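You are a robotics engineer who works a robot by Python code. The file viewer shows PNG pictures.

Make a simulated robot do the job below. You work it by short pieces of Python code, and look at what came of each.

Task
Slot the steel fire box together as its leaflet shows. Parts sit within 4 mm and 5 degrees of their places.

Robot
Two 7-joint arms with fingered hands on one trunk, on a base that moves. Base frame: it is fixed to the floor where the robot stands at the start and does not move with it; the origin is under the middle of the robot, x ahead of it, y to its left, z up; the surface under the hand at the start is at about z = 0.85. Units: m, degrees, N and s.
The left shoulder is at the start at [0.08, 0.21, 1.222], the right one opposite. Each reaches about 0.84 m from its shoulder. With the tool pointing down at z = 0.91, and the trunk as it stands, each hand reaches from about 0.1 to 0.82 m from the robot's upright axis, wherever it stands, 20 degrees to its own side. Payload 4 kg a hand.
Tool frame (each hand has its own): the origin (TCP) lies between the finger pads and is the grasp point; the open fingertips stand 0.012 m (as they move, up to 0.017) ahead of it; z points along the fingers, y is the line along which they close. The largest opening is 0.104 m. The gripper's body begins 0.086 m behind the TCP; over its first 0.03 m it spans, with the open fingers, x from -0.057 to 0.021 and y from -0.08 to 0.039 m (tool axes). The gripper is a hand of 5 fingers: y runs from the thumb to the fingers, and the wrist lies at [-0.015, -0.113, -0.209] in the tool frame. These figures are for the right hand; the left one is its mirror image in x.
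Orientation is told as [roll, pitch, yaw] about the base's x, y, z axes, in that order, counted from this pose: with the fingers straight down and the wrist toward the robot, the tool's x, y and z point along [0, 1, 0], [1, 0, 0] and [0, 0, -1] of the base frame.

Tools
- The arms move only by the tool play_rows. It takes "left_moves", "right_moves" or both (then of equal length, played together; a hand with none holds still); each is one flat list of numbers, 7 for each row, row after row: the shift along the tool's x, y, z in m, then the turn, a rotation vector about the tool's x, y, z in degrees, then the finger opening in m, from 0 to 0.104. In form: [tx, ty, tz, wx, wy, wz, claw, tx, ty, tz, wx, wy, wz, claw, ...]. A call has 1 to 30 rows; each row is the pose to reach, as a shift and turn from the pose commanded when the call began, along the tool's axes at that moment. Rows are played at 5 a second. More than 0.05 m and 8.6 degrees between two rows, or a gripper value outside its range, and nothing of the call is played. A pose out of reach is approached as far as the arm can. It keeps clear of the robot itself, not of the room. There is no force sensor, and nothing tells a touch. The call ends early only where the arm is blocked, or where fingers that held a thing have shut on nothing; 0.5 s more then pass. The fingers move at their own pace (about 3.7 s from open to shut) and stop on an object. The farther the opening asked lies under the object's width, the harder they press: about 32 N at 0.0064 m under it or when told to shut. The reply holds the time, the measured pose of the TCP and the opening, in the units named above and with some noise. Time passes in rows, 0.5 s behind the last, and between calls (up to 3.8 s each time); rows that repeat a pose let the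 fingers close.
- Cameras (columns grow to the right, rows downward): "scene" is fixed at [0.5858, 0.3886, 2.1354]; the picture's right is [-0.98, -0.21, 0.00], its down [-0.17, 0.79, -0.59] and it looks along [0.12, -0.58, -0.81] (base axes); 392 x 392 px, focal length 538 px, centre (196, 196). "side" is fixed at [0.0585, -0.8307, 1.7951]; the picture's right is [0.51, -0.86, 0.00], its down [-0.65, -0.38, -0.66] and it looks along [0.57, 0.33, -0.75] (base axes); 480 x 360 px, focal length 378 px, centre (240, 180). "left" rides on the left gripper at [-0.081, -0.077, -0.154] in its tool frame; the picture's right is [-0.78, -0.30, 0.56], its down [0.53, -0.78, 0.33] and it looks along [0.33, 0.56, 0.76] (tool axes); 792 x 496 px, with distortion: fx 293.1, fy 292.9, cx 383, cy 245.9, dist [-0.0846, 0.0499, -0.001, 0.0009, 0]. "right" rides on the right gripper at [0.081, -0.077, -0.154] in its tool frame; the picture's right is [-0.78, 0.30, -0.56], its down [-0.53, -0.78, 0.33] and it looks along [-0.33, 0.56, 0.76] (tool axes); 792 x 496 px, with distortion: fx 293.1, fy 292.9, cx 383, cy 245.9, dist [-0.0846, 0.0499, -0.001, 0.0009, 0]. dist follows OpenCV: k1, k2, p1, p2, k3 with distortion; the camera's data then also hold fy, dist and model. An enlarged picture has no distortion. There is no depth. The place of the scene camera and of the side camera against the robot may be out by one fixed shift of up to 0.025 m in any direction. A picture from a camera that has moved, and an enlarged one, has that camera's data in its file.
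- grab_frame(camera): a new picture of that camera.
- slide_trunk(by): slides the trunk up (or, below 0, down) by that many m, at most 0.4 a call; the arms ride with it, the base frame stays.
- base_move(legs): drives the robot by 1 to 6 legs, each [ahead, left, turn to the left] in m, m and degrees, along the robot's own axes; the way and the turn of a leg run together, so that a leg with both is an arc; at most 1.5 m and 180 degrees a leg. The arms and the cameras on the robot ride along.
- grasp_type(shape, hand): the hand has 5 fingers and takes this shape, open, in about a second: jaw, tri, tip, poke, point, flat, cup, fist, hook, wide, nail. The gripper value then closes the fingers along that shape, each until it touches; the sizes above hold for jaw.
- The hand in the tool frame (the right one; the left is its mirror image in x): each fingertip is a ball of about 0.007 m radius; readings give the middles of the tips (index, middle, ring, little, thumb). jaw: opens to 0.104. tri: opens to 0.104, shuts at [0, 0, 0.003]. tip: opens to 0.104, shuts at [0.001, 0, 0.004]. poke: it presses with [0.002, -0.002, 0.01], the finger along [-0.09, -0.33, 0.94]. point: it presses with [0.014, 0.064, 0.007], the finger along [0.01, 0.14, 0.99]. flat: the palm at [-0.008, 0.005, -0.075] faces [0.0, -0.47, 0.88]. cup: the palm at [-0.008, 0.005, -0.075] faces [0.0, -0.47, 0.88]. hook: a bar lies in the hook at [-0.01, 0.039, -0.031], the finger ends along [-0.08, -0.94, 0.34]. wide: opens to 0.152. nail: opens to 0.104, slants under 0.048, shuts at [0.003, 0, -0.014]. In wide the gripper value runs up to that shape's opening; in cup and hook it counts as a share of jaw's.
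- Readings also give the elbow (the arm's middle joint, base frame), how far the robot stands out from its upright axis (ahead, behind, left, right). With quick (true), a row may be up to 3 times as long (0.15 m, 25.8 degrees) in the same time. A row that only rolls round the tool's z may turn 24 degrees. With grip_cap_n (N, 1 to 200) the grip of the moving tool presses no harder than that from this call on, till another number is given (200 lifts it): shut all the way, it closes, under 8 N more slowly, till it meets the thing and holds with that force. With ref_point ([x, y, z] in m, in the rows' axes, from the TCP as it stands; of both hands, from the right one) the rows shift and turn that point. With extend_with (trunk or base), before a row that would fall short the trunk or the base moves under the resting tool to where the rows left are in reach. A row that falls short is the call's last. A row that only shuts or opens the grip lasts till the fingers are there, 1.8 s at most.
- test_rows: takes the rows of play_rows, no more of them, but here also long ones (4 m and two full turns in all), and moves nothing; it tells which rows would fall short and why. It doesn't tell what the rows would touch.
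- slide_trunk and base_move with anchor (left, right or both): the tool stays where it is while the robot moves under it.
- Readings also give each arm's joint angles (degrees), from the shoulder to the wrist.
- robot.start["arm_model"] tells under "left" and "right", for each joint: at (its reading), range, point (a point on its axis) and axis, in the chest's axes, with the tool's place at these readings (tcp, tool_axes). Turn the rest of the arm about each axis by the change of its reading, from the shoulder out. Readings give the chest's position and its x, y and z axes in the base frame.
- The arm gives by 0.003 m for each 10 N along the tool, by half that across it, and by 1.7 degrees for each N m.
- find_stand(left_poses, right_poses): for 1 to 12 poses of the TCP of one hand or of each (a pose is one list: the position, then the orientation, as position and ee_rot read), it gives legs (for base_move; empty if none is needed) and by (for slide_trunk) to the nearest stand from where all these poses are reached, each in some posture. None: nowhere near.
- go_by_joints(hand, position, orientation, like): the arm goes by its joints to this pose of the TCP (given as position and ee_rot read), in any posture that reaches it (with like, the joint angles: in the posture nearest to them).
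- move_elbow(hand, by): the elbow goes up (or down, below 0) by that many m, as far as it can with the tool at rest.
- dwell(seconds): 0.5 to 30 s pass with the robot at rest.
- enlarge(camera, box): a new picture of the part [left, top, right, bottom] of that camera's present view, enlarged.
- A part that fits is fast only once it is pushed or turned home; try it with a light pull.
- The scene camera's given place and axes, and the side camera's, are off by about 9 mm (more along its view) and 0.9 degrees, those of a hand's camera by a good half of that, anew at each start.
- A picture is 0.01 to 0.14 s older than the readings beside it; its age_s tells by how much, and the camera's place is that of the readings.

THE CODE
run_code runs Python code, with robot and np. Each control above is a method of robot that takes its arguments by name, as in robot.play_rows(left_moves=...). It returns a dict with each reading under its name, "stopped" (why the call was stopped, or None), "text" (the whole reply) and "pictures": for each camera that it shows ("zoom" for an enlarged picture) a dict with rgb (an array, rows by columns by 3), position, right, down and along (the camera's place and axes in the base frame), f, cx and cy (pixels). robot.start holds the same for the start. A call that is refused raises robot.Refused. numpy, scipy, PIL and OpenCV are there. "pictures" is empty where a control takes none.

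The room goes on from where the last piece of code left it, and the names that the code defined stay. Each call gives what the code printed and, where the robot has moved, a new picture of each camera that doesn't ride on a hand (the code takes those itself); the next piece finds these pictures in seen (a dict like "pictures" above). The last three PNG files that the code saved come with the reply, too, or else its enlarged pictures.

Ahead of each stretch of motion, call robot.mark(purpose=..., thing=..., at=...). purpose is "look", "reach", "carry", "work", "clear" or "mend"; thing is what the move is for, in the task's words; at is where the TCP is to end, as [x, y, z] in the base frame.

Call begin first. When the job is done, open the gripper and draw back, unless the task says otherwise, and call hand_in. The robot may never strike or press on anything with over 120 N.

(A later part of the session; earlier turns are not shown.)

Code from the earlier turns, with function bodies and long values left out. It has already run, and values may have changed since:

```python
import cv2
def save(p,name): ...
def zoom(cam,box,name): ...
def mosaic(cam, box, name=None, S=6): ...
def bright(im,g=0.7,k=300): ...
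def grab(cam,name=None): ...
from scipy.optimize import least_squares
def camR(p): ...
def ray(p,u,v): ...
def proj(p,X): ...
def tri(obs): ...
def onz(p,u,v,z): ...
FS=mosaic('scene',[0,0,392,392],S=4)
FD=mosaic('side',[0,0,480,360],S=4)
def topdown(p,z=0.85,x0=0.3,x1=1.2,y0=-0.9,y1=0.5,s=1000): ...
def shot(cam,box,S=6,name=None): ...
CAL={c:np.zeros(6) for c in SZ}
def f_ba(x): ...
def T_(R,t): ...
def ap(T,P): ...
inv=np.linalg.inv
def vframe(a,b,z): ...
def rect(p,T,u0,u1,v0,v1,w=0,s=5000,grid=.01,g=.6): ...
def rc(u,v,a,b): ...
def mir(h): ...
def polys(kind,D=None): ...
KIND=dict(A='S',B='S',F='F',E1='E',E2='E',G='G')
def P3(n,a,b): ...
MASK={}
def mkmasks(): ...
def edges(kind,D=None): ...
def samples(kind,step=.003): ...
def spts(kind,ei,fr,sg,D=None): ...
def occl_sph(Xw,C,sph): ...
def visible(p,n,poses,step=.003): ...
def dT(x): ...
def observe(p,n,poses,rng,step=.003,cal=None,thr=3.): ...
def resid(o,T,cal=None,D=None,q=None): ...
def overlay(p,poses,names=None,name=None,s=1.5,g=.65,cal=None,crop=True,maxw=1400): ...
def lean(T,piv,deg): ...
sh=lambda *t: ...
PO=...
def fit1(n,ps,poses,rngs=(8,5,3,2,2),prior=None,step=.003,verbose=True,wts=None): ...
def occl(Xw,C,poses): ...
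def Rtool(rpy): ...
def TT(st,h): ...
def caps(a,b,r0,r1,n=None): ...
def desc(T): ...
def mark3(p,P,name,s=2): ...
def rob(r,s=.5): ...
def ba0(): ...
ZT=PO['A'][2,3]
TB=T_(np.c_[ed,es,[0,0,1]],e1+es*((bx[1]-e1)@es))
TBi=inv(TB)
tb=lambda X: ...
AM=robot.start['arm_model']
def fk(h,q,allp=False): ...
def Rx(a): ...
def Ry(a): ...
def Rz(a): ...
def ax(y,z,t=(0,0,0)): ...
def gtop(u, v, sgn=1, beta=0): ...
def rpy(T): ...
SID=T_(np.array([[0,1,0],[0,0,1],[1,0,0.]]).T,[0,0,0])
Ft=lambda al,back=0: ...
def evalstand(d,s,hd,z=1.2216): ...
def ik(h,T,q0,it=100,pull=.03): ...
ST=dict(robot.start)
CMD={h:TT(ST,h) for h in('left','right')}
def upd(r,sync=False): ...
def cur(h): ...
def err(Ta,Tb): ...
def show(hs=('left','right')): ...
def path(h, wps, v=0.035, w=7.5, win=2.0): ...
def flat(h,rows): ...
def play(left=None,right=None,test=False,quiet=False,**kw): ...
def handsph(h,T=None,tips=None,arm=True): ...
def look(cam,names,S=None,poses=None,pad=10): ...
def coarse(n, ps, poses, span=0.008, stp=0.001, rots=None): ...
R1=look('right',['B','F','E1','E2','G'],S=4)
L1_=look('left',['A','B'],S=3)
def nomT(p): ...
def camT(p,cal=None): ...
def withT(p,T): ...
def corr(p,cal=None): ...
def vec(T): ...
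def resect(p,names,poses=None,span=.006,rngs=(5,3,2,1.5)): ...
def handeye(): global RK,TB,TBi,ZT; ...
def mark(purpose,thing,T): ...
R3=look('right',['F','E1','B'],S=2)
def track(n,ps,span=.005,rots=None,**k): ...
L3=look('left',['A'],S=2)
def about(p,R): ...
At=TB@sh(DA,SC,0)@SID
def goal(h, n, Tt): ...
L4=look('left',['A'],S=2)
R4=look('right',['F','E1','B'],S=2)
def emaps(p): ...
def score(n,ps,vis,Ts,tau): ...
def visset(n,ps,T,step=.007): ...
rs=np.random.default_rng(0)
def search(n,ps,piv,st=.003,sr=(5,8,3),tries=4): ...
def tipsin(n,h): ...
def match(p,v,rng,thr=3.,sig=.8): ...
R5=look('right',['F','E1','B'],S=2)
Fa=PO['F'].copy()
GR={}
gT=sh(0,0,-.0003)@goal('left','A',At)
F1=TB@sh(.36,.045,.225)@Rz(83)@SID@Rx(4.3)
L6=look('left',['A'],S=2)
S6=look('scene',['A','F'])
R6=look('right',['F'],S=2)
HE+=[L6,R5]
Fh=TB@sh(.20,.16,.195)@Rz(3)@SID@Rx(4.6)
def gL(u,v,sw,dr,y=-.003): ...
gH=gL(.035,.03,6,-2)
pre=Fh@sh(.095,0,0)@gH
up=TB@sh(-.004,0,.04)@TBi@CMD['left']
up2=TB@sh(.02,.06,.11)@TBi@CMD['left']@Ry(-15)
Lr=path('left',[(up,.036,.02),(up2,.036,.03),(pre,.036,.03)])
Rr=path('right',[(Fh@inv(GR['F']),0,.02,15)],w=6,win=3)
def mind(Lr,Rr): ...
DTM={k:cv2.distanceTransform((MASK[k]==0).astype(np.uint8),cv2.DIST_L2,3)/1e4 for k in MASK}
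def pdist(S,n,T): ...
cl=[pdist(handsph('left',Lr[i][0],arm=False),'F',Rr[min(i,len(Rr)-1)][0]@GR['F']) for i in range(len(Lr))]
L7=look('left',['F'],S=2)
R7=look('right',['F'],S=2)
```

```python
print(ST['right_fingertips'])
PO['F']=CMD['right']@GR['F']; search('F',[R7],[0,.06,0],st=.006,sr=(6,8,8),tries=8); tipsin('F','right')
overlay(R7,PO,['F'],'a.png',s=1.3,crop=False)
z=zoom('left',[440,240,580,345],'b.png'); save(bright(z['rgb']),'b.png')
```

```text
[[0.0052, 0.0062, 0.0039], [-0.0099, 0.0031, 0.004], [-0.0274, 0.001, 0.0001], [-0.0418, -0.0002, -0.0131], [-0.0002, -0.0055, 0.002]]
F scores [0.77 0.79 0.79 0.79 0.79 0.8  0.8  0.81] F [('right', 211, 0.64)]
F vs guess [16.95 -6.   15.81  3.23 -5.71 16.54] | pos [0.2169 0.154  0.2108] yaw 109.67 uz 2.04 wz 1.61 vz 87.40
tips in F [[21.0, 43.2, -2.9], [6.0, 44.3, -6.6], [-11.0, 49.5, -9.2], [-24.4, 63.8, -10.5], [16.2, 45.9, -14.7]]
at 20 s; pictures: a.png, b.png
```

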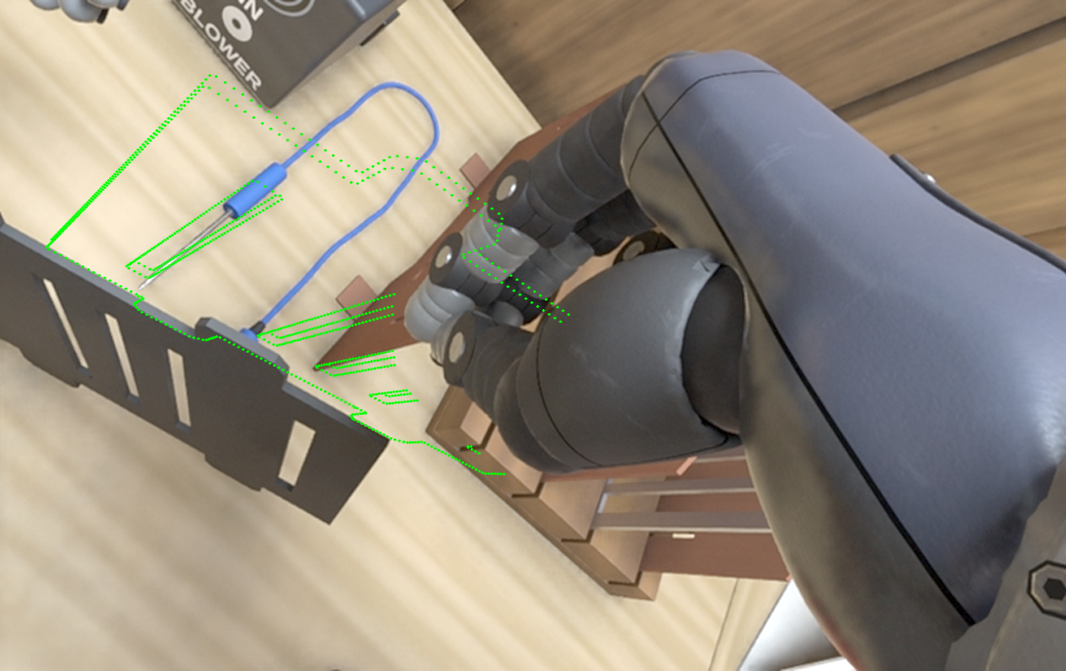

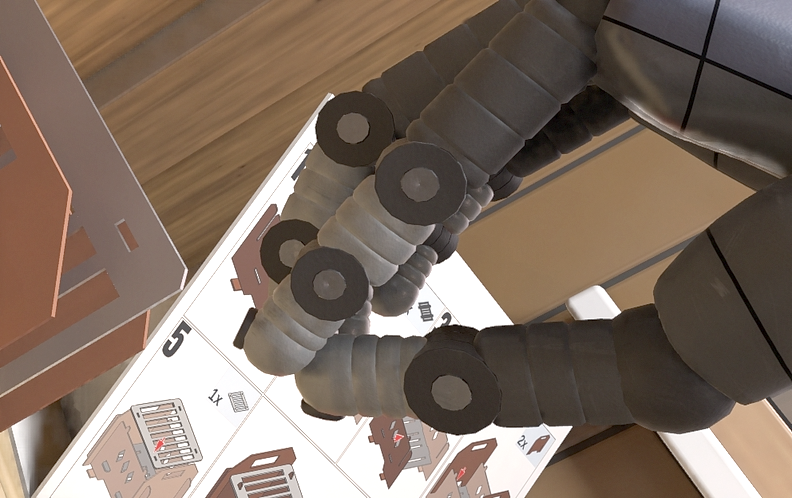

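```python
a=grab('right'); save(bright(a['rgb']),'a.png')
S8=shot('scene',[20,150,300,392],S=4,name='b.png'); D8=shot('side',[110,80,290,240],S=6); save(bright(D8['rgb'],.6,320),'c.png')
```

```text
at 20 s; pictures: a.png, b.png, c.png
```

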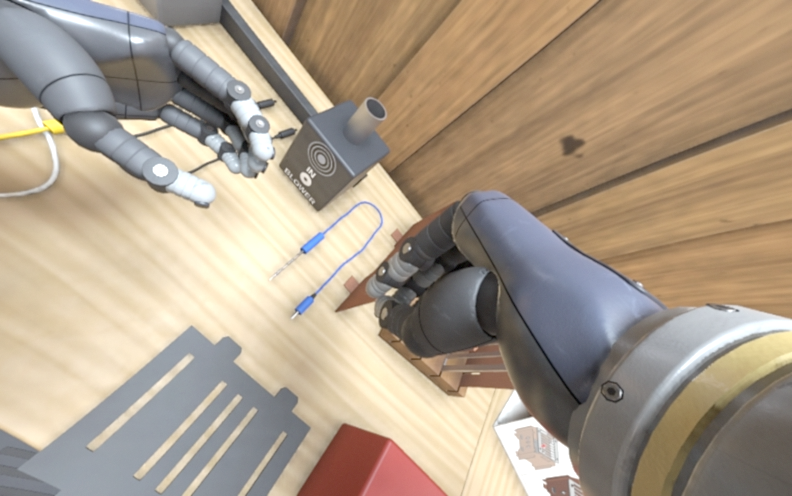

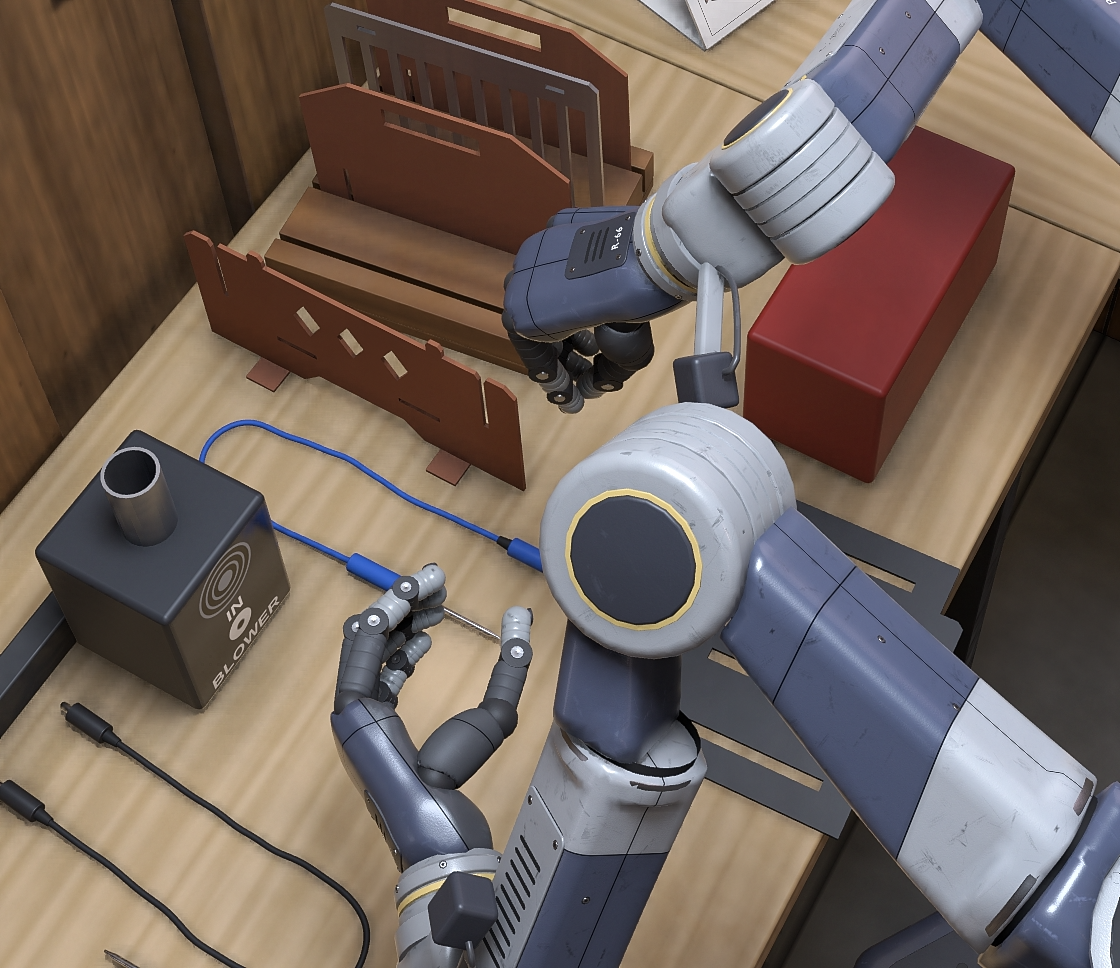

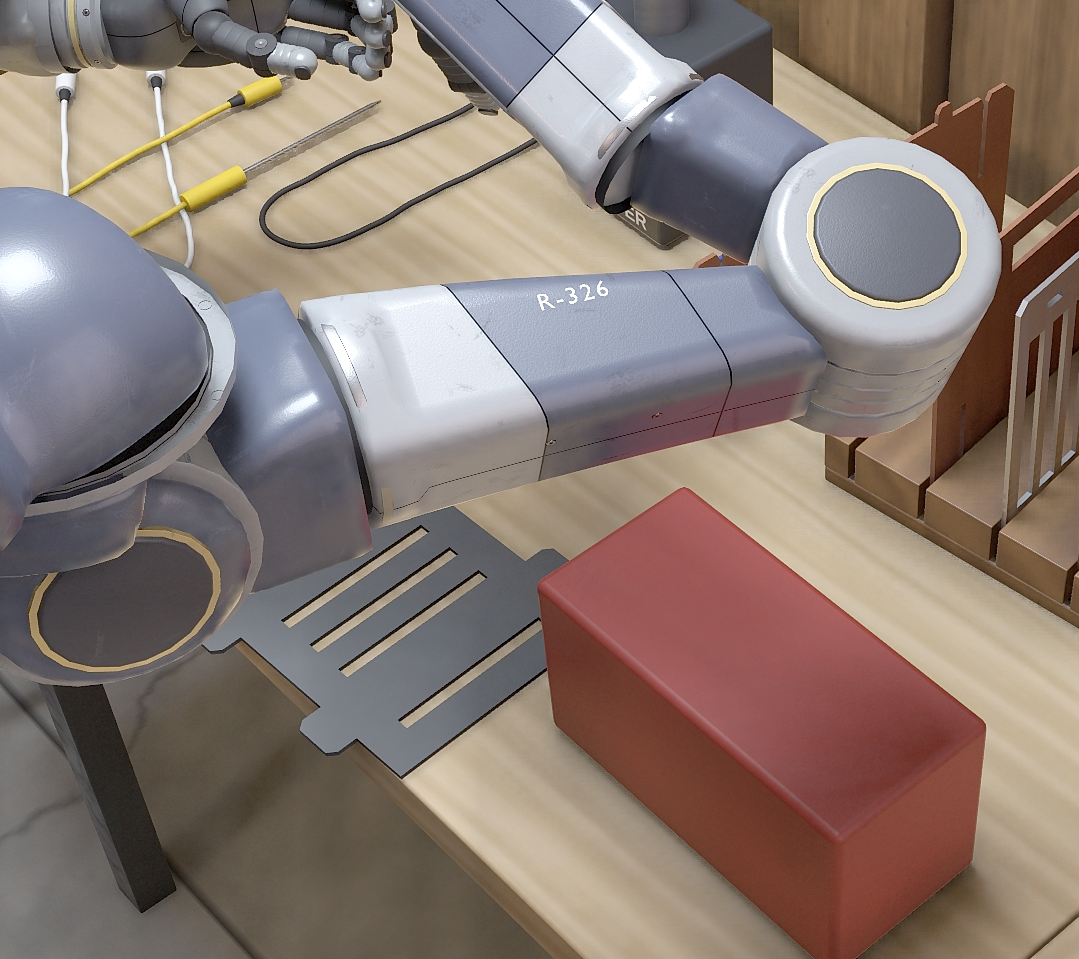

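```python
FD2=shot('side',[0,100,300,360],S=4); save(bright(FD2['rgb'],.5,330),'a.png')
FS2=shot('scene',[180,180,392,392],S=4); save(bright(FS2['rgb'],.5,320),'b.png')
z=shot('right',[0,300,330,496],S=3); save(bright(z['rgb'],.9,260),'c.png')
```

```text
at 20 s; pictures: a.png, b.png, c.png
```

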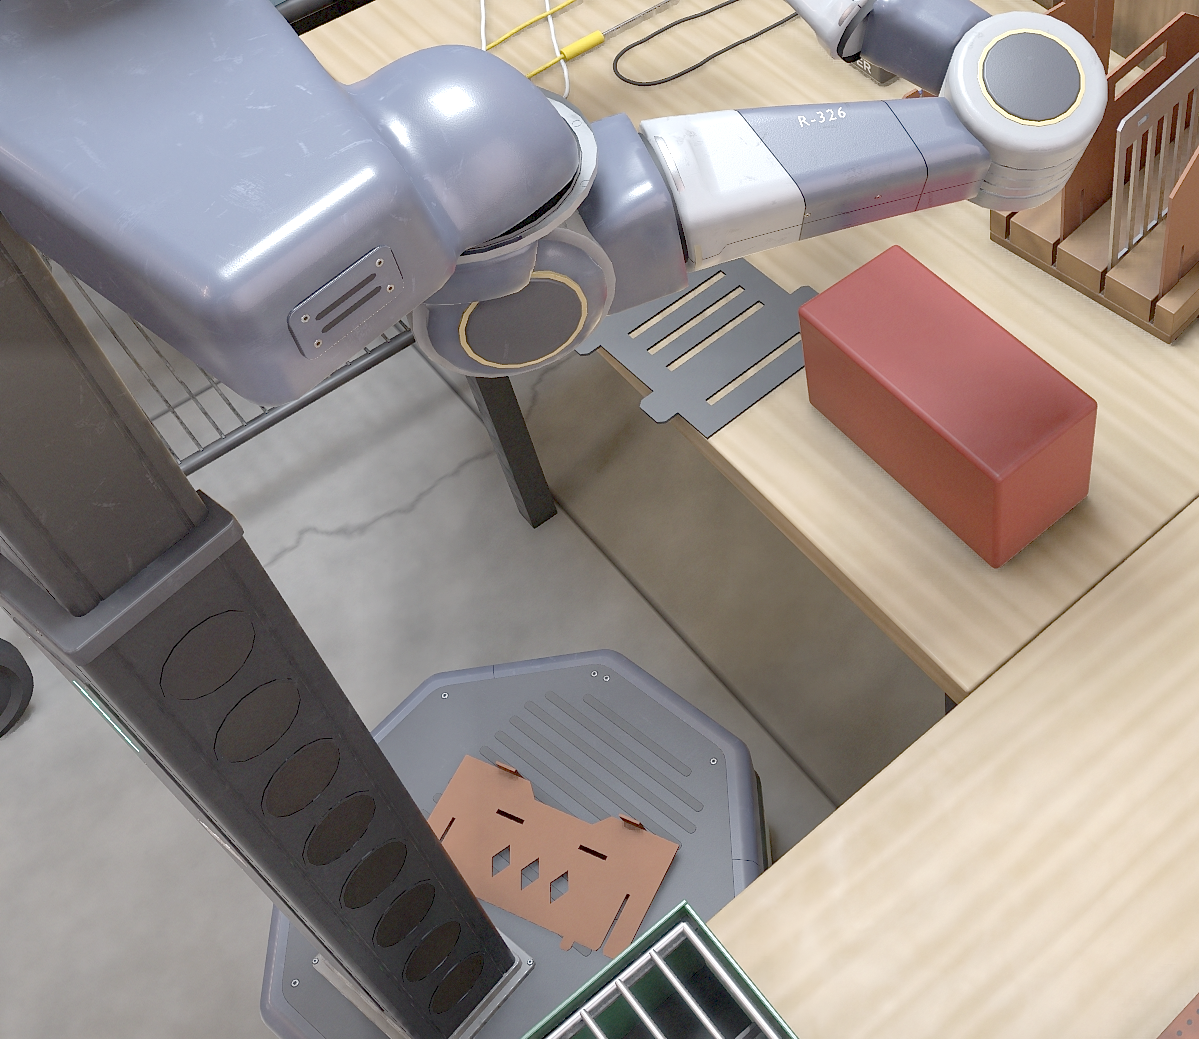

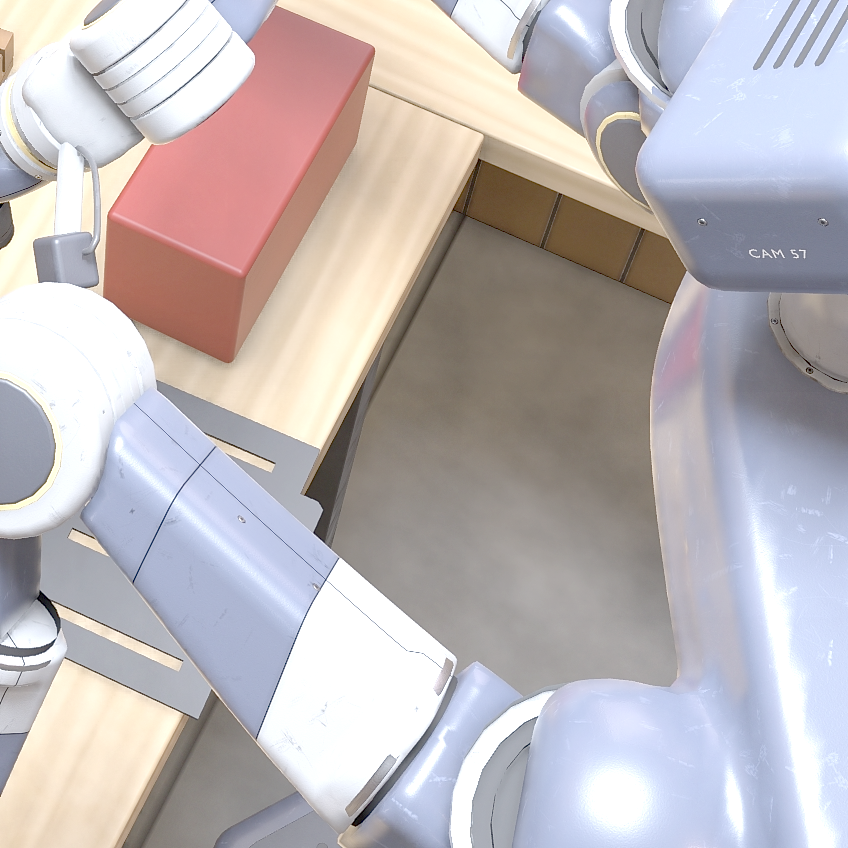

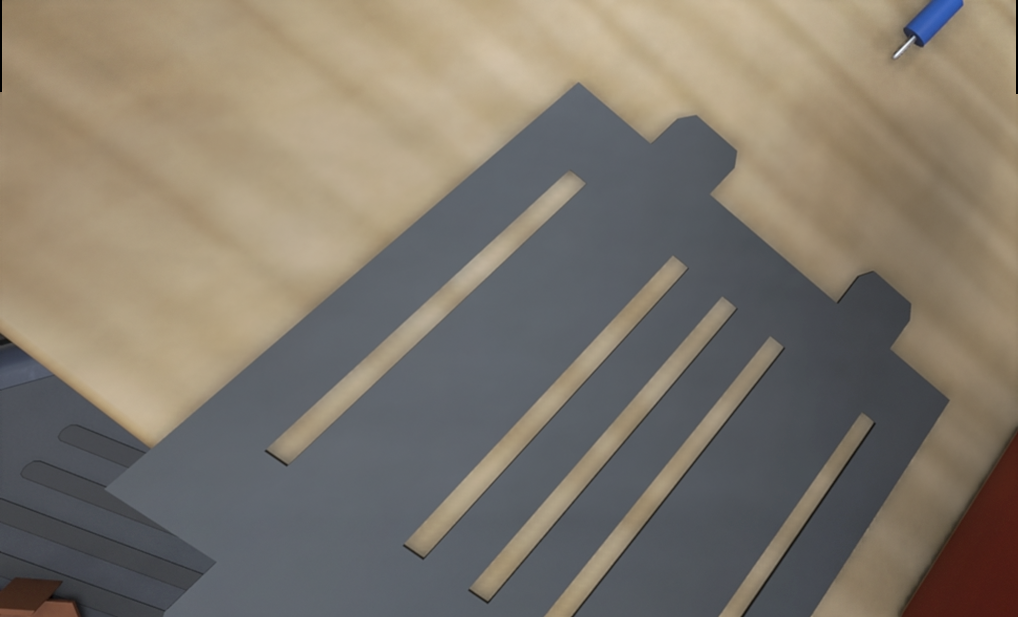

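```python
PO['F']=sh(0,0,-.02)@CMD['right']@GR['F']; search('F',[L7],[0,.06,0],st=.008,sr=(6,6,6),tries=8); tipsin('F','right'); FL7=PO['F'].copy()
overlay(L7,PO,['F'],'a.png',s=2.5)
PO['F']=sh(0,0,-.1)@CMD['right']@GR['F']; search('F',[R7],[0,0,0],st=.012,sr=(6,6,6),tries=8)
print(L7['nat']['age_s'],R7['nat']['age_s']); print(play.r['text'])
print({k:(v['age_s']) for k,v in play.r['pictures'].items()})
if 'side' in play.r['pictures']: save(cv2.resize(bright(play.r['pictures']['side']['rgb'])[40:200,100:280],None,fx=6,fy=6,interpolation=cv2.INTER_CUBIC),'b.png')
if 'scene' in play.r['pictures']: save(cv2.resize(bright(play.r['pictures']['scene']['rgb'])[180:340,80:260],None,fx=6,fy=6,interpolation=cv2.INTER_CUBIC),'c.png')
```

```text
F scores [0.12] F [('left', 532, 0.1)]
F vs guess [-3.93  2.64 -2.73  1.83 -1.16  3.02] | pos [0.1961 0.1626 0.1723] yaw 96.04 uz 1.73 wz -3.29 vz 86.28
tips in F [[9.6, 82.6, 6.6], [-5.8, 83.5, 6.4], [-23.0, 88.7, 7.4], [-36.5, 102.9, 8.3], [2.2, 84.4, -4.0]]
F scores [0.51 0.54 0.55 0.55 0.55 0.56 0.57 0.59] F [('right', 327, 0.13)]
F vs guess [ 7.87 27.89 25.93 78.17 -5.55 20.23] | pos [0.2079 0.1879 0.1209] yaw 156.71 uz 67.50 wz 17.57 vz 13.60
0.034 0.046
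t: 18.4
left_position: [0.7922, -0.0952, 1.0784]
left_ee_rot: [-89.5, -1.3, -10.5]
left_finger_gap: 0.036
left_shape: jaw
left_fingertips: [[-0.0051, 0.0247, 0.0043], [0.0109, 0.0251, 0.0034], [0.0281, 0.025, -0.0006], [0.0429, 0.0273, -0.0124], [-0.0002, -0.0249, 0.0022]]
left_joint angles: [-18.7, 101.5, 141.0, 100.9, -40.6, -115.4, -61.3]
left_elbow: [0.6726, -0.0483, 1.2997]
right_position: [0.7628, -0.2228, 1.1117]
right_ee_rot: [-2.1, 0.6, 1.8]
right_finger_gap: 0.0
right_shape: jaw
right_fingertips: [[0.0052, 0.0062, 0.0039], [-0.0099, 0.0031, 0.004], [-0.0274, 0.001, 0.0001], [-0.0418, -0.0002, -0.0131], [-0.0002, -0.0055, 0.002]]
right_joint angles: [27.1, 90.2, -67.3, 110.0, 61.4, -101.4, 66.3]
right_elbow: [0.6162, -0.5137, 1.2182]
left joints allow a turn about the tool's z of: [0.0, -30.0]
right joints allow a turn about the tool's z of: [40.0, -160.0]
trunk travel left (down, up): [-0.597, 0.243]
robot x, y, heading: [0.3099, -0.1247, -5.0]
stands out: [0.543, 0.27, 0.342, 0.434]
chest position: [0.3152, -0.1241, 1.2238]
chest axes: [[0.9963, -0.0856, -0.0033], [0.0856, 0.9963, 0.0004], [0.0033, -0.0007, 1.0]]
{}
at 20 s; pictures: a.png
```

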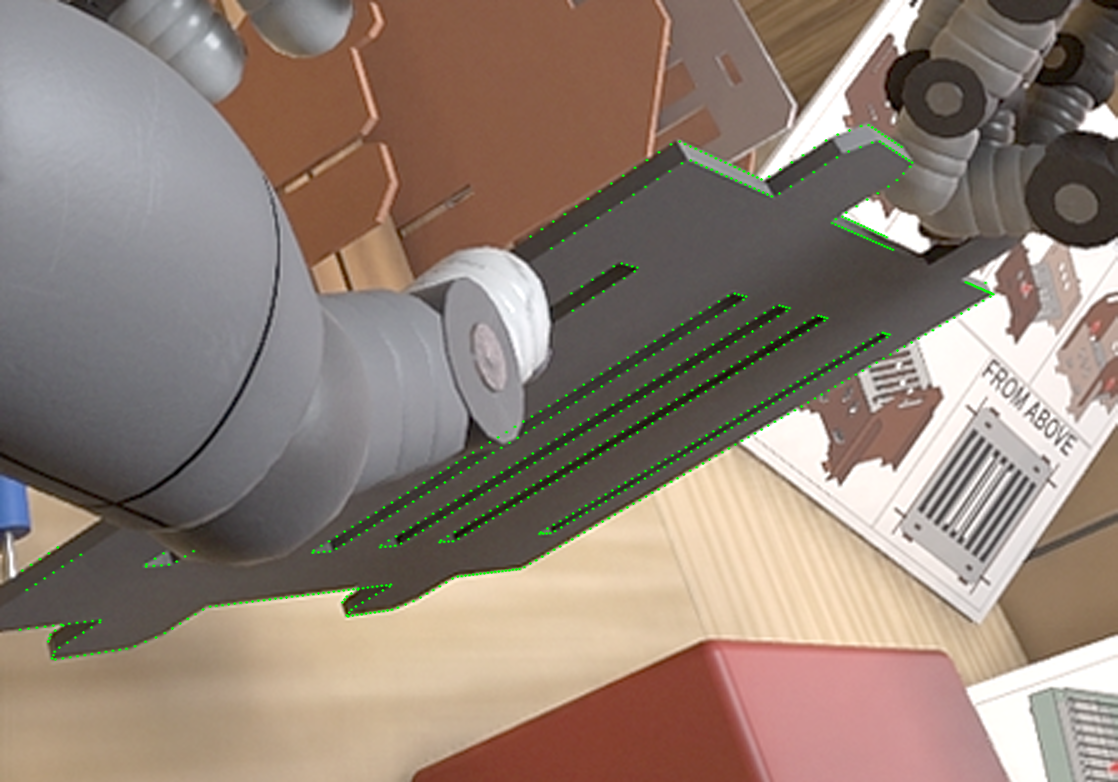

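```python
def inhand(p,n,h,T,piv):
    po=dict(PO); po[n]=T; sv=PO[n]; PO[n]=T; search(n,[p],piv,sr=(3,3,2)); T=PO[n]; PO[n]=sv
    tool=camT(p)@inv(inv(TT(p['st'],h))@nomT(p)@dT(CAL[h])); X=inv(T)@tool; print('   t',p['st']['t'],'pinch in plate',np.round(ap(X,[0,-.002,.003])[0]*1000,2))
inhand(R3,'F','right',TB@sh(.4227,.0269,.0987)@Rz(96.3)@SID@Rx(1.5),[0,.06,0])
inhand(R4,'F','right',Fa,[0,.06,0]); inhand(R6,'F','right',F1,[0,.06,0])
inhand(L3,'A','left',TB@sh(.0939,.2081,.001)@Rz(13.35)@SID,[0,.1,0]); inhand(L4,'A','left',TB@sh(.0428,.1929,.0033)@Rz(7.1)@SID@Rx(4.4),[0,.1,0])
Rf=dict(z); PO['F']=TB@sh(.07,.13,.0015)@SID@Rx(90); PO['A']=sh(0,0,-1)@PO['A']
R8=look('right',['F'],S=3,pad=40)
def pnp(n,p,uvs,P,T0):
    q=corr(p); s=least_squares(lambda x:(proj(q,ap(T0@dT(x),np.array(P)))-np.array(uvs)).ravel(),np.zeros(6)); PO[n]=T0@dT(s.x); print('pnp',np.round(s.fun,1))
c=[onz(corr(FS2),u,v,ZT+.003) for u,v in[(320,449),(197,718)]]; print(tb(c))
u=(c[1]-c[0]);u/=np.linalg.norm(u); v=np.cross([0,0,-1],u); PO['F']=T_(np.c_[u,v,[0,0,-1]],(c[0]+c[1])/2+v*.0725)
search('F',[R8],[0,0,0],sr=(.5,.5,1))
D9=shot('side',[100,275,180,350],S=6)
T0=sh(.4,-.13,.27)@Rz(180)@SID@Rx(99)
pnp('A',FD2,[(467,755),(678,843),(617,958),(530,874),(510,816),(593,853),(565,948)],[(-.13,0,-.0015),(.13,0,-.0015),(.126,.12,-.0015),(0,.082,-.0015),(-.05,.0395,-.0015),(.05,.0395,-.0015),(.07,.133,-.0015)],T0)
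search('A',[D9],[0,.06,0],st=.004,sr=(3,3,1)); print(desc(PO['A']))
overlay(D9,PO,['A'],'a.png',s=3)
```

```text
F scores [0.18] F [('right', 503, 0.25)]
F vs guess [-0.42  0.28  0.14 -0.    0.13  0.02] | pos [0.4223 0.0272 0.0988] yaw -173.68 uz 0.13 wz -1.49 vz 88.51
   t 8.8 pinch in plate [ 4.29 60.52  0.69]
F scores [0.14] F [('right', 651, 0.2)]
F vs guess [ 0.01  0.   -0.02 -0.    0.   -0.  ] | pos [0.4188 0.0235 0.1493] yaw 172.76 uz -1.92 wz -4.77 vz 84.86
   t 11.9 pinch in plate [ 1.89 59.69 -0.06]
F scores [0.17] F [('right', 639, 0.17)]
F vs guess [-0.06 -1.69 -0.53 -0.63  0.86 -0.43] | pos [0.3595 0.0435 0.2246] yaw 172.62 uz 0.77 wz -5.04 vz 84.90
   t 14.2 pinch in plate [ 1.61 58.62 -0.92]
A scores [0.12] A [('left', 373, 0.07)]
A vs guess [-0.13 -0.03  0.02  0.06 -0.05  0.03] | pos [0.0938 0.2081 0.001 ] yaw 103.38 uz 0.05 wz 0.07 vz 89.92
   t 9.6 pinch in plate [  0.21 104.04   2.84]
A scores [0.09] A [('left', 366, 0.07)]
A vs guess [-0.15 -0.16  0.06  0.01  0.05  0.06] | pos [0.0427 0.1927 0.0034] yaw 97.16 uz 0.01 wz -4.45 vz 85.55
   t 11.9 pinch in plate [  0.65 104.28   1.9 ]
[[ 0.0018  0.0318  0.003 ]
 [-0.0051  0.2331  0.003 ]]
F scores [0.01] F [('right', 503, 0.11)]
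F vs guess [ 0.38 -0.06 -5.13  0.03  0.02  0.  ] | pos [ 0.0712  0.1349 -0.0022] yaw 91.95 uz 0.03 wz -89.96 vz -0.03
pnp [-0.1 -0.1 -0.3  0.7  1.3 -0.4  0.4 -0.5  0.7  0.7 -0.6 -1.2 -1.3  0.8]
A scores [0.24 0.24 0.24 0.24] A [('side', 301, 0.24)]
A vs guess [-0.37 -1.26  1.87  0.83  1.36  0.12] | pos [-0.1781  0.1555 -0.5904] yaw -66.15 uz -0.63 wz -81.81 vz -8.16
pos [ 0.394  -0.13    0.2625] yaw -81.57 uz -0.63 wz -81.80 vz -8.17
at 20 s; pictures: a.png
```

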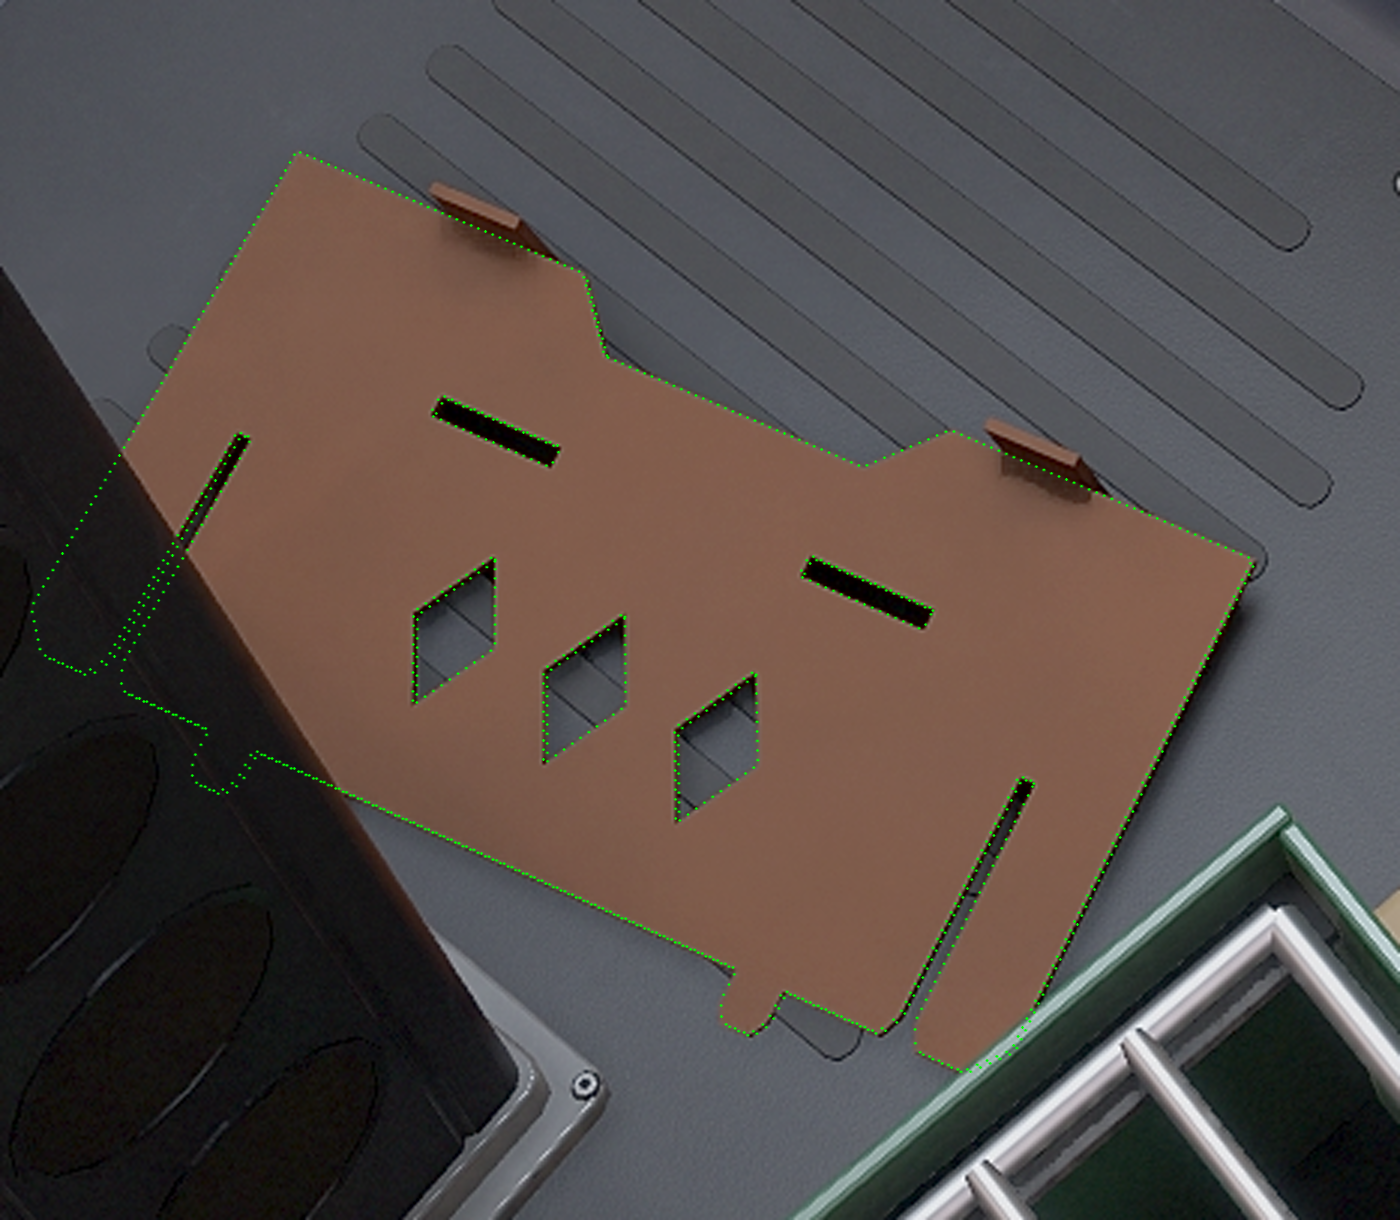

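```python
print(R7['position'],R8['position'])
R9=look('right',['B','F'],S=3); resect(R9,['B'],span=.006); search('F',[R9],[0,0,0],sr=(.5,.5,1))
print(robot.test_rows(right_moves=[0,0,0,0,0,0,0.])['text'])
print(np.round(ap(cur('right'),ST['right_fingertips']),3))
for z in(.25,.27,.30):
  for yaw in(-5,85,-95):
    print(z,yaw,robot.find_stand(right_poses=[[.33,-.14,z,0,0,yaw]])['text'].replace('\n',' '))
```

```text
[ 0.686  -0.1392  1.2667] [ 0.6861 -0.1401  1.2636]
resect right 54 med 0.05 [-3.78  1.56  2.66 -0.28 -0.18  0.33]
F scores [0.] F [('right', 504, 0.12)]
F vs guess [-1.73 -1.23  2.89 -0.18 -0.27  0.34] | pos [0.0694 0.1336 0.0007] yaw 92.30 uz -0.17 wz -89.71 vz 0.23
every row is in reach
right fingertips at the last pose, as now bent (base frame): [[0.768, -0.217, 1.104], [0.767, -0.237, 1.106], [0.767, -0.252, 1.111], [0.769, -0.266, 1.123], [0.757, -0.226, 1.109]]
[[ 0.769 -0.218  1.108]
 [ 0.766 -0.233  1.108]
 [ 0.765 -0.25   1.113]
 [ 0.764 -0.264  1.126]
 [ 0.757 -0.223  1.11 ]]
0.25 -5 legs: [[-0.225, 0.15, 0.0]] by: -0.3
0.25 85 legs: [[-0.225, 0.15, 0.0]] by: -0.4
0.25 -95 legs: [[-0.15, 0.225, 0.0]] by: -0.3
0.27 -5 legs: [[-0.075, 0.075, 0.0]] by: -0.3
0.27 85 legs: [] by: -0.3
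0.27 -95 legs: [] by: -0.4
0.3 -5 legs: [[-0.075, 0.0, 0.0]] by: -0.3
0.3 85 legs: [] by: -0.3
0.3 -95 legs: [[0.0, 0.075, 0.0]] by: -0.3
at 20 s; pictures: scene, side, 333_zoom.png, 334_zoom.png, 335_zoom.png
```

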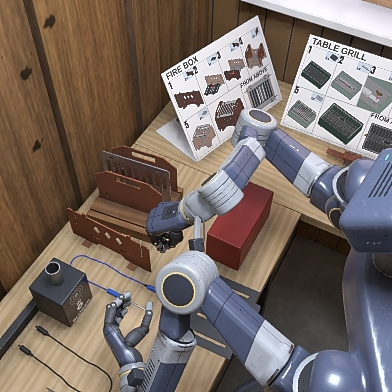

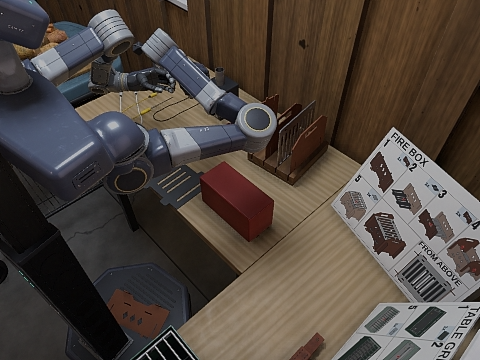

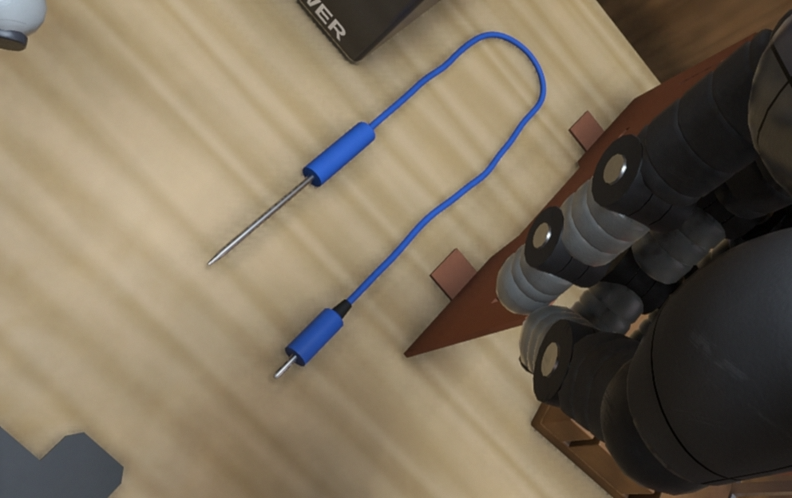

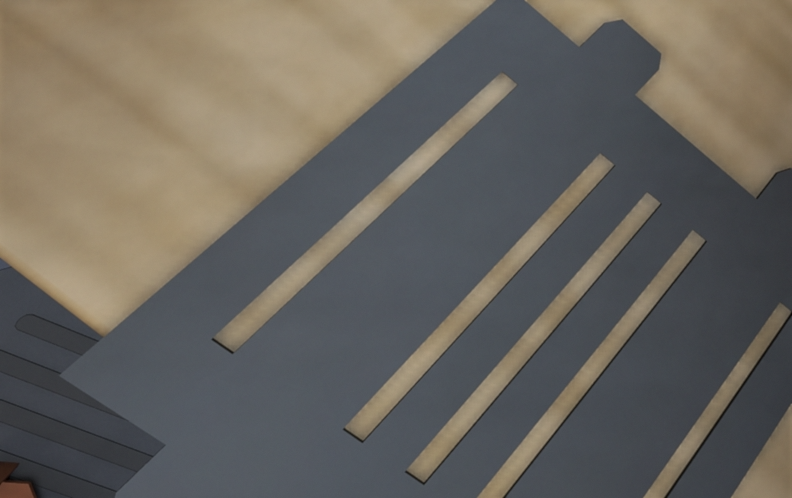

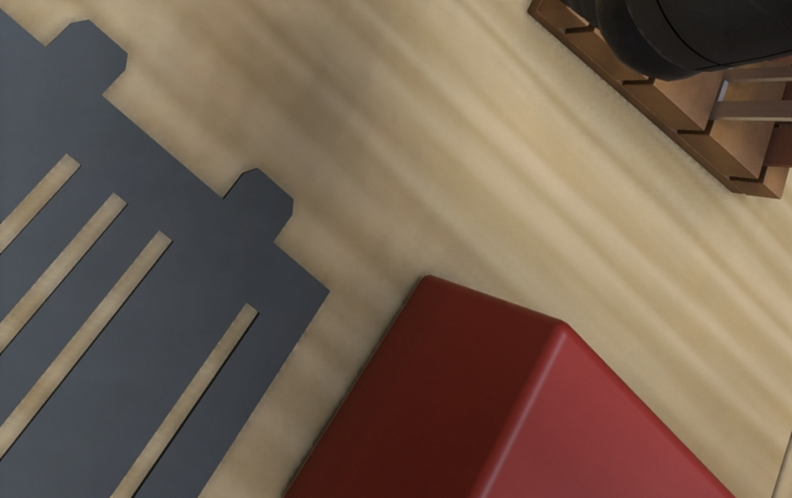

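```python
def fs(h,Ts):
    r=robot.find_stand(**{h+'_poses':[[float(x) for x in list(T[:3,3])+list(rpy(T))] for T in Ts]}); return r['text'].replace('\n',' ')
W=lambda x,y,z,r,p,yw:T_(Rtool([r,p,yw]),[x,y,z])
for z in(.252,.255,.258,.261,.264,.267): print(z,fs('right',[W(.33,-.14,z,0,0,85)]))
for yaw in(20,45,65,110,135,175,-150,-120,-60): print(yaw,fs('right',[W(.33,-.14,.27,0,0,yaw)]),'| left',fs('left',[W(.33,-.14,.27,0,0,-yaw-10)]))
Rb=sh(.3099,-.1247,0)@Rz(-5)
print(desc(inv(Rb)@PO['A']))
zb=.2415
for nm,uv in dict(c1=(440,675),c2=(612,651),c3=(742,742),c4=(752,870),c5=(272,1000),col=(531,963)).items(): print(nm,ap(inv(Rb),onz(corr(FD2),*uv,zb)))
```

```text
0.252 legs: [[-0.15, 0.225, 0.0]] by: -0.4
0.255 legs: [[-0.15, 0.225, 0.0]] by: -0.4
0.258 legs: [[-0.15, 0.225, 0.0]] by: -0.4
0.261 legs: [[-0.15, 0.225, 0.0]] by: -0.4
0.264 legs: [[-0.15, 0.225, 0.0]] by: -0.3
0.267 legs: [] by: -0.3
20 legs: [[-0.075, 0.0, 0.0]] by: -0.3 | left legs: [[-0.075, -0.075, 0.0]] by: -0.3
45 legs: [[0.0, 0.075, 0.0]] by: -0.3 | left legs: [[-0.075, 0.0, 0.0]] by: -0.3
65 legs: [] by: -0.3 | left legs: [] by: -0.3
110 legs: [] by: -0.3 | left legs: [] by: -0.3
135 legs: [] by: -0.3 | left legs: [] by: -0.3
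175 legs: [] by: -0.4 | left legs: [] by: -0.4
-150 legs: [] by: -0.4 | left legs: [] by: -0.4
-120 legs: [[0.0, 0.075, 0.0]] by: -0.4 | left legs: [[-0.075, -0.075, 0.0]] by: -0.4
-60 legs: [[-0.075, 0.0, 0.0]] by: -0.4 | left legs: [[-0.075, 0.0, 0.0]] by: -0.4
pos [0.0843 0.002  0.2625] yaw -76.57 uz -0.63 wz -81.80 vz -8.17
c1 [[0.1064 0.2381 0.2415]]
c2 [[0.2422 0.1008 0.2415]]
c3 [[ 0.2449 -0.0941  0.2415]]
c4 [[ 0.1437 -0.1963  0.2415]]
c5 [[-0.229   0.1021  0.2415]]
col [[-0.0558 -0.0787  0.2415]]
at 20 s; pictures: scene, side
```

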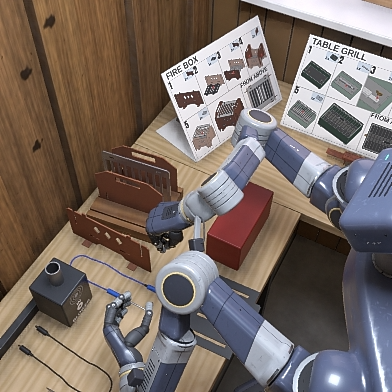

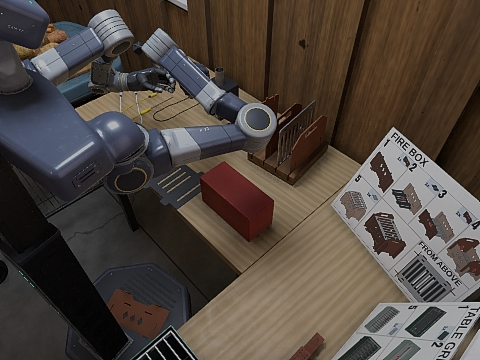

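```python
for uv in[(0,500),(250,390),(490,300)]: print('cart top',[np.round(tb(onz(corr(FD),*uv,z))[0],2) for z in(.8,.95)])
for uv in[(0,830),(150,880),(400,745)]: print('cart shelf',np.round(tb(onz(corr(FD),*uv,.2))[0],2))
for uv in[(685,1302),(525,1438),(795,1438)]: print('grill',[np.round(tb(onz(corr(FD),*uv,z))[0],2) for z in(.92,1.0)])
print('grill scene',tb(onz(corr(FS),1552,930,.87)))
# foot size from the earlier close pictures of B
po=dict(PO); 
Tf=PO['B']@sh(0,.002,0)@Rx(-90); save(rect(R1,Tf,.05,.1,-.03,.03,s=10000,grid=.005),'a.png')
Tf=PO['B']@sh(.087,0,0)@Ry(90); save(rect(L1_,Tf,-.03,.01,-.008,.012,s=20000,grid=.002),'b.png')
AR=inv(Rb)@PO['A']; print(AR)
```

```text
cart top [array([-0.23,  0.9 , -0.05]), array([-0.25,  0.67,  0.1 ])]
cart top [array([ 0.03,  0.89, -0.05]), array([-0.02,  0.67,  0.1 ])]
cart top [array([ 0.31,  0.86, -0.05]), array([0.22, 0.64, 0.1 ])]
cart shelf [-0.43  1.14 -0.65]
cart shelf [-0.32  0.92 -0.65]
cart shelf [ 0.03  0.9  -0.65]
grill [array([-0.24, -0.27,  0.07]), array([-0.25, -0.3 ,  0.15])]
grill [array([-0.34, -0.27,  0.07]), array([-0.34, -0.3 ,  0.15])]
grill [array([-0.24, -0.37,  0.07]), array([-0.25, -0.4 ,  0.15])]
grill scene [[-0.2435 -0.3035  0.0172]]
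[[ 0.2322 -0.9631  0.1358  0.0843]
 [-0.9726 -0.2283  0.0436  0.002 ]
 [-0.011  -0.1422 -0.9898  0.2625]
 [ 0.      0.      0.      1.    ]]
at 20 s; pictures: a.png, b.png
```

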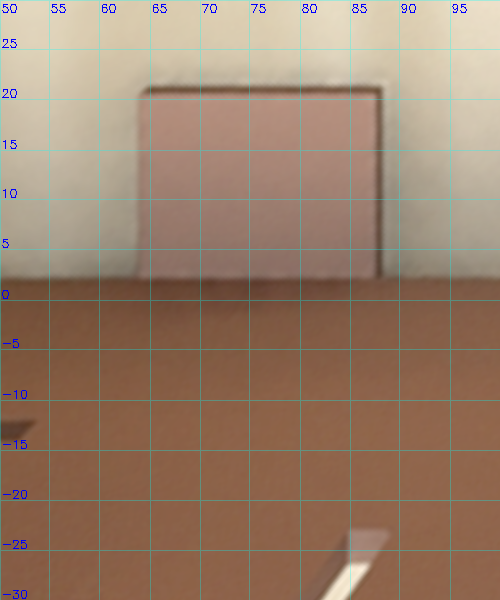

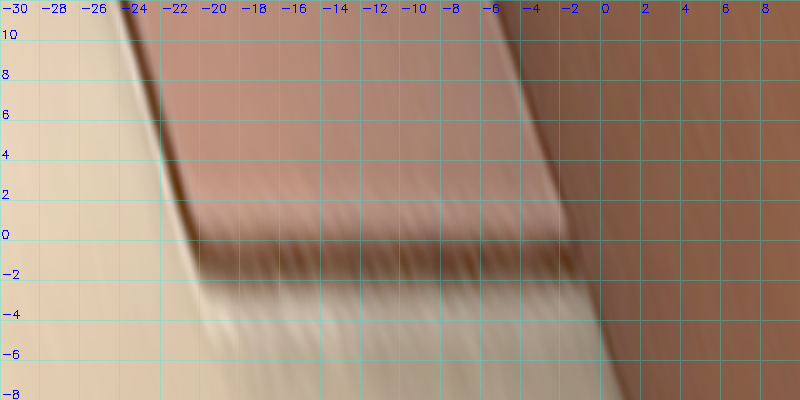

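```python
def gfoot(roll=18,pitch=0): return sh(.0725,.001,-.0095)@ax([0,-1,0],[0,0,1])@Rx(pitch)@Ry(roll)@sh(0,.001,-.003)
garch=lambda v=.045,u=.0,sw=4,dr=0: sh(u,v,0)@ax([0,0,1],[0,1,0])@Rx(dr)@Rz(sw)@sh(0,.003,-.003)
AR2=sh(.07,.0,0)@AR@about([0,.133,.0015],Rx(24))
print(desc(AR2))
def best_ik(h,T,seeds=12):
    rg=np.array(AM[h]['range']); out=[]
    for i in range(seeds):
        q,e,m,P=ik(h,T,rg.mean(1)+rs.uniform(-.5,.5,7)*(rg[:,1]-rg[:,0])/2)
        if e<.002: out.append((m,q,P))
    out.sort(key=lambda o:-o[0]); return out
for zc in(.92,.98):
  C=sh(.004,0,zc)
  for nm,h,T in[('foot','right',AR@gfoot()),('foot p','right',AR@gfoot(18,10)),('foot up','right',AR2@gfoot()),('arch pre','left',AR2@garch(-.02)),('arch','left',AR2@garch())]:
    o=best_ik(h,inv(C)@T,5); print(zc,nm,T[:3,3],np.round(rpy(T)),'wrist',ap(T,[-.015 if h=='right' else .015,-.113,-.209])[0],[(round(m),np.round(q).tolist(),np.round(ap(C,P[3])[0],2).tolist()) for m,q,P in o[:1]],fs(h,[Rb@T]) if zc<.95 else '')
```

```text
pos [ 0.1353 -0.0031  0.3142] yaw -76.57 uz -0.63 wz -57.82 vz -32.17
0.92 foot [ 0.0996 -0.0699  0.2739] [19. -8. 13.] wrist [-0.0172 -0.1809  0.4492] [(23, [-17.0, -43.0, -12.0, 66.0, -1.0, 24.0, 15.0], [-0.13, -0.27, 0.71])] legs: [] by: -0.3
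0.92 foot p [ 0.1001 -0.0698  0.2738] [19.  2. 13.] wrist [ 0.0151 -0.1734  0.4705] [(24, [-28.0, -42.0, -13.0, 74.0, 48.0, 10.0, -22.0], [-0.11, -0.31, 0.71])] legs: [] by: -0.3
0.92 foot up [ 0.146  -0.0762  0.3239] [ 19. -32.  13.] wrist [-0.029  -0.2002  0.4271] [(28, [40.0, -38.0, 15.0, 58.0, 95.0, -78.0, -141.0], [-0.07, -0.07, 0.7])] legs: [] by: -0.4
0.92 arch pre [0.1558 0.0015 0.3239] [-5. 58.  7.] wrist [0.2653 0.0488 0.53  ] [(36, [-62.0, -4.0, 18.0, 72.0, 20.0, -79.0, 49.0], [0.06, 0.24, 0.62])] legs: [] by: -0.3
0.92 arch [ 0.1022 -0.0109  0.2893] [-5. 58.  7.] wrist [0.2117 0.0364 0.4954] [(45, [-33.0, -7.0, -17.0, 67.0, 19.0, -70.0, 53.0], [0.04, 0.25, 0.62])] legs: [[-0.15, -0.075, 0.0]] by: -0.4
0.98 foot [ 0.0996 -0.0699  0.2739] [19. -8. 13.] wrist [-0.0172 -0.1809  0.4492] [(41, [-47.0, -25.0, -27.0, 44.0, 60.0, 42.0, -8.0], [-0.01, -0.32, 0.72])] 
0.98 foot p [ 0.1001 -0.0698  0.2738] [19.  2. 13.] wrist [ 0.0151 -0.1734  0.4705] [(38, [-46.0, -28.0, -18.0, 54.0, 65.0, 25.0, -18.0], [-0.02, -0.33, 0.73])] 
0.98 foot up [ 0.146  -0.0762  0.3239] [ 19. -32.  13.] wrist [-0.029  -0.2002  0.4271] [(31, [-21.0, -26.0, -18.0, 33.0, 11.0, 65.0, 7.0], [-0.05, -0.27, 0.72])] 
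0.98 arch pre [0.1558 0.0015 0.3239] [-5. 58.  7.] wrist [0.2653 0.0488 0.53  ] [(47, [25.0, 2.0, -71.0, 55.0, 23.0, -68.0, 45.0], [0.08, 0.23, 0.68])] 
0.98 arch [ 0.1022 -0.0109  0.2893] [-5. 58.  7.] wrist [0.2117 0.0364 0.4954] [(46, [-60.0, 0.0, 7.0, 48.0, 24.0, -58.0, 50.0], [0.07, 0.23, 0.68])]
at 20 s; pictures: scene, side
```

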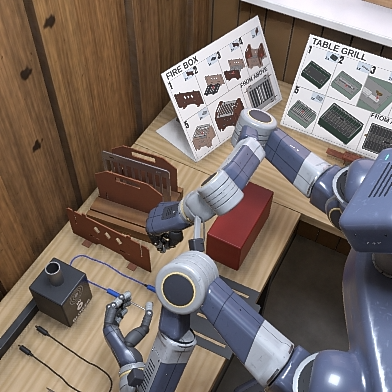

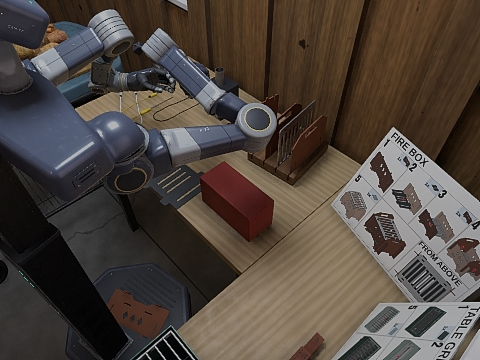

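```python
g_=ap(TB,[-.63,.24,0])[0]; dl=ap(inv(Rb),g_)[0]; print(dl)
mark('mend','side plate that fell on the base',sh(*(g_-Rb[:3,3])[:2],0)@cur('right'))
r=robot.base_move(legs=[[float(dl[0]),float(dl[1]),0.]]); upd(r,True); show(); print(ST['right_fingertips'])
def RB(): x,y,h=ST['robot x, y, heading']; return sh(x,y,0)@Rz(h)
Rb=RB(); PO['A']=Rb@AR
```

```text
[-0.345   0.1668  0.8528]
t 22.9 stopped None chest [-0.0134, 0.0733, 1.2256] [-0.0168, 0.0738, -5.0]
left tb [-0.1708  0.396   0.2252] rot [-89.8, -1.5, -10.4] gap 0.036 err [0. 0. 0. 0. 0. 0.] q [-18.7, 101.5, 141.0, 100.8, -40.5, -115.5, -61.2] elb [-0.3   0.41  0.44]
right tb [-0.1659  0.2657  0.2575] rot [-2.1, 0.5, 1.8] gap 0.0 err [0. 0. 0. 0. 0. 0.] q [27.2, 90.0, -67.3, 110.1, 61.3, -101.3, 66.2] elb [-0.23 -0.05  0.36]
[[0.0056, 0.0023, 0.0036], [-0.0112, 0.0015, 0.0022], [-0.0274, 0.0031, 0.0001], [-0.0421, 0.0047, -0.0118], [-0.0015, -0.0062, 0.0012]]
at 23 s; pictures: scene, side
```

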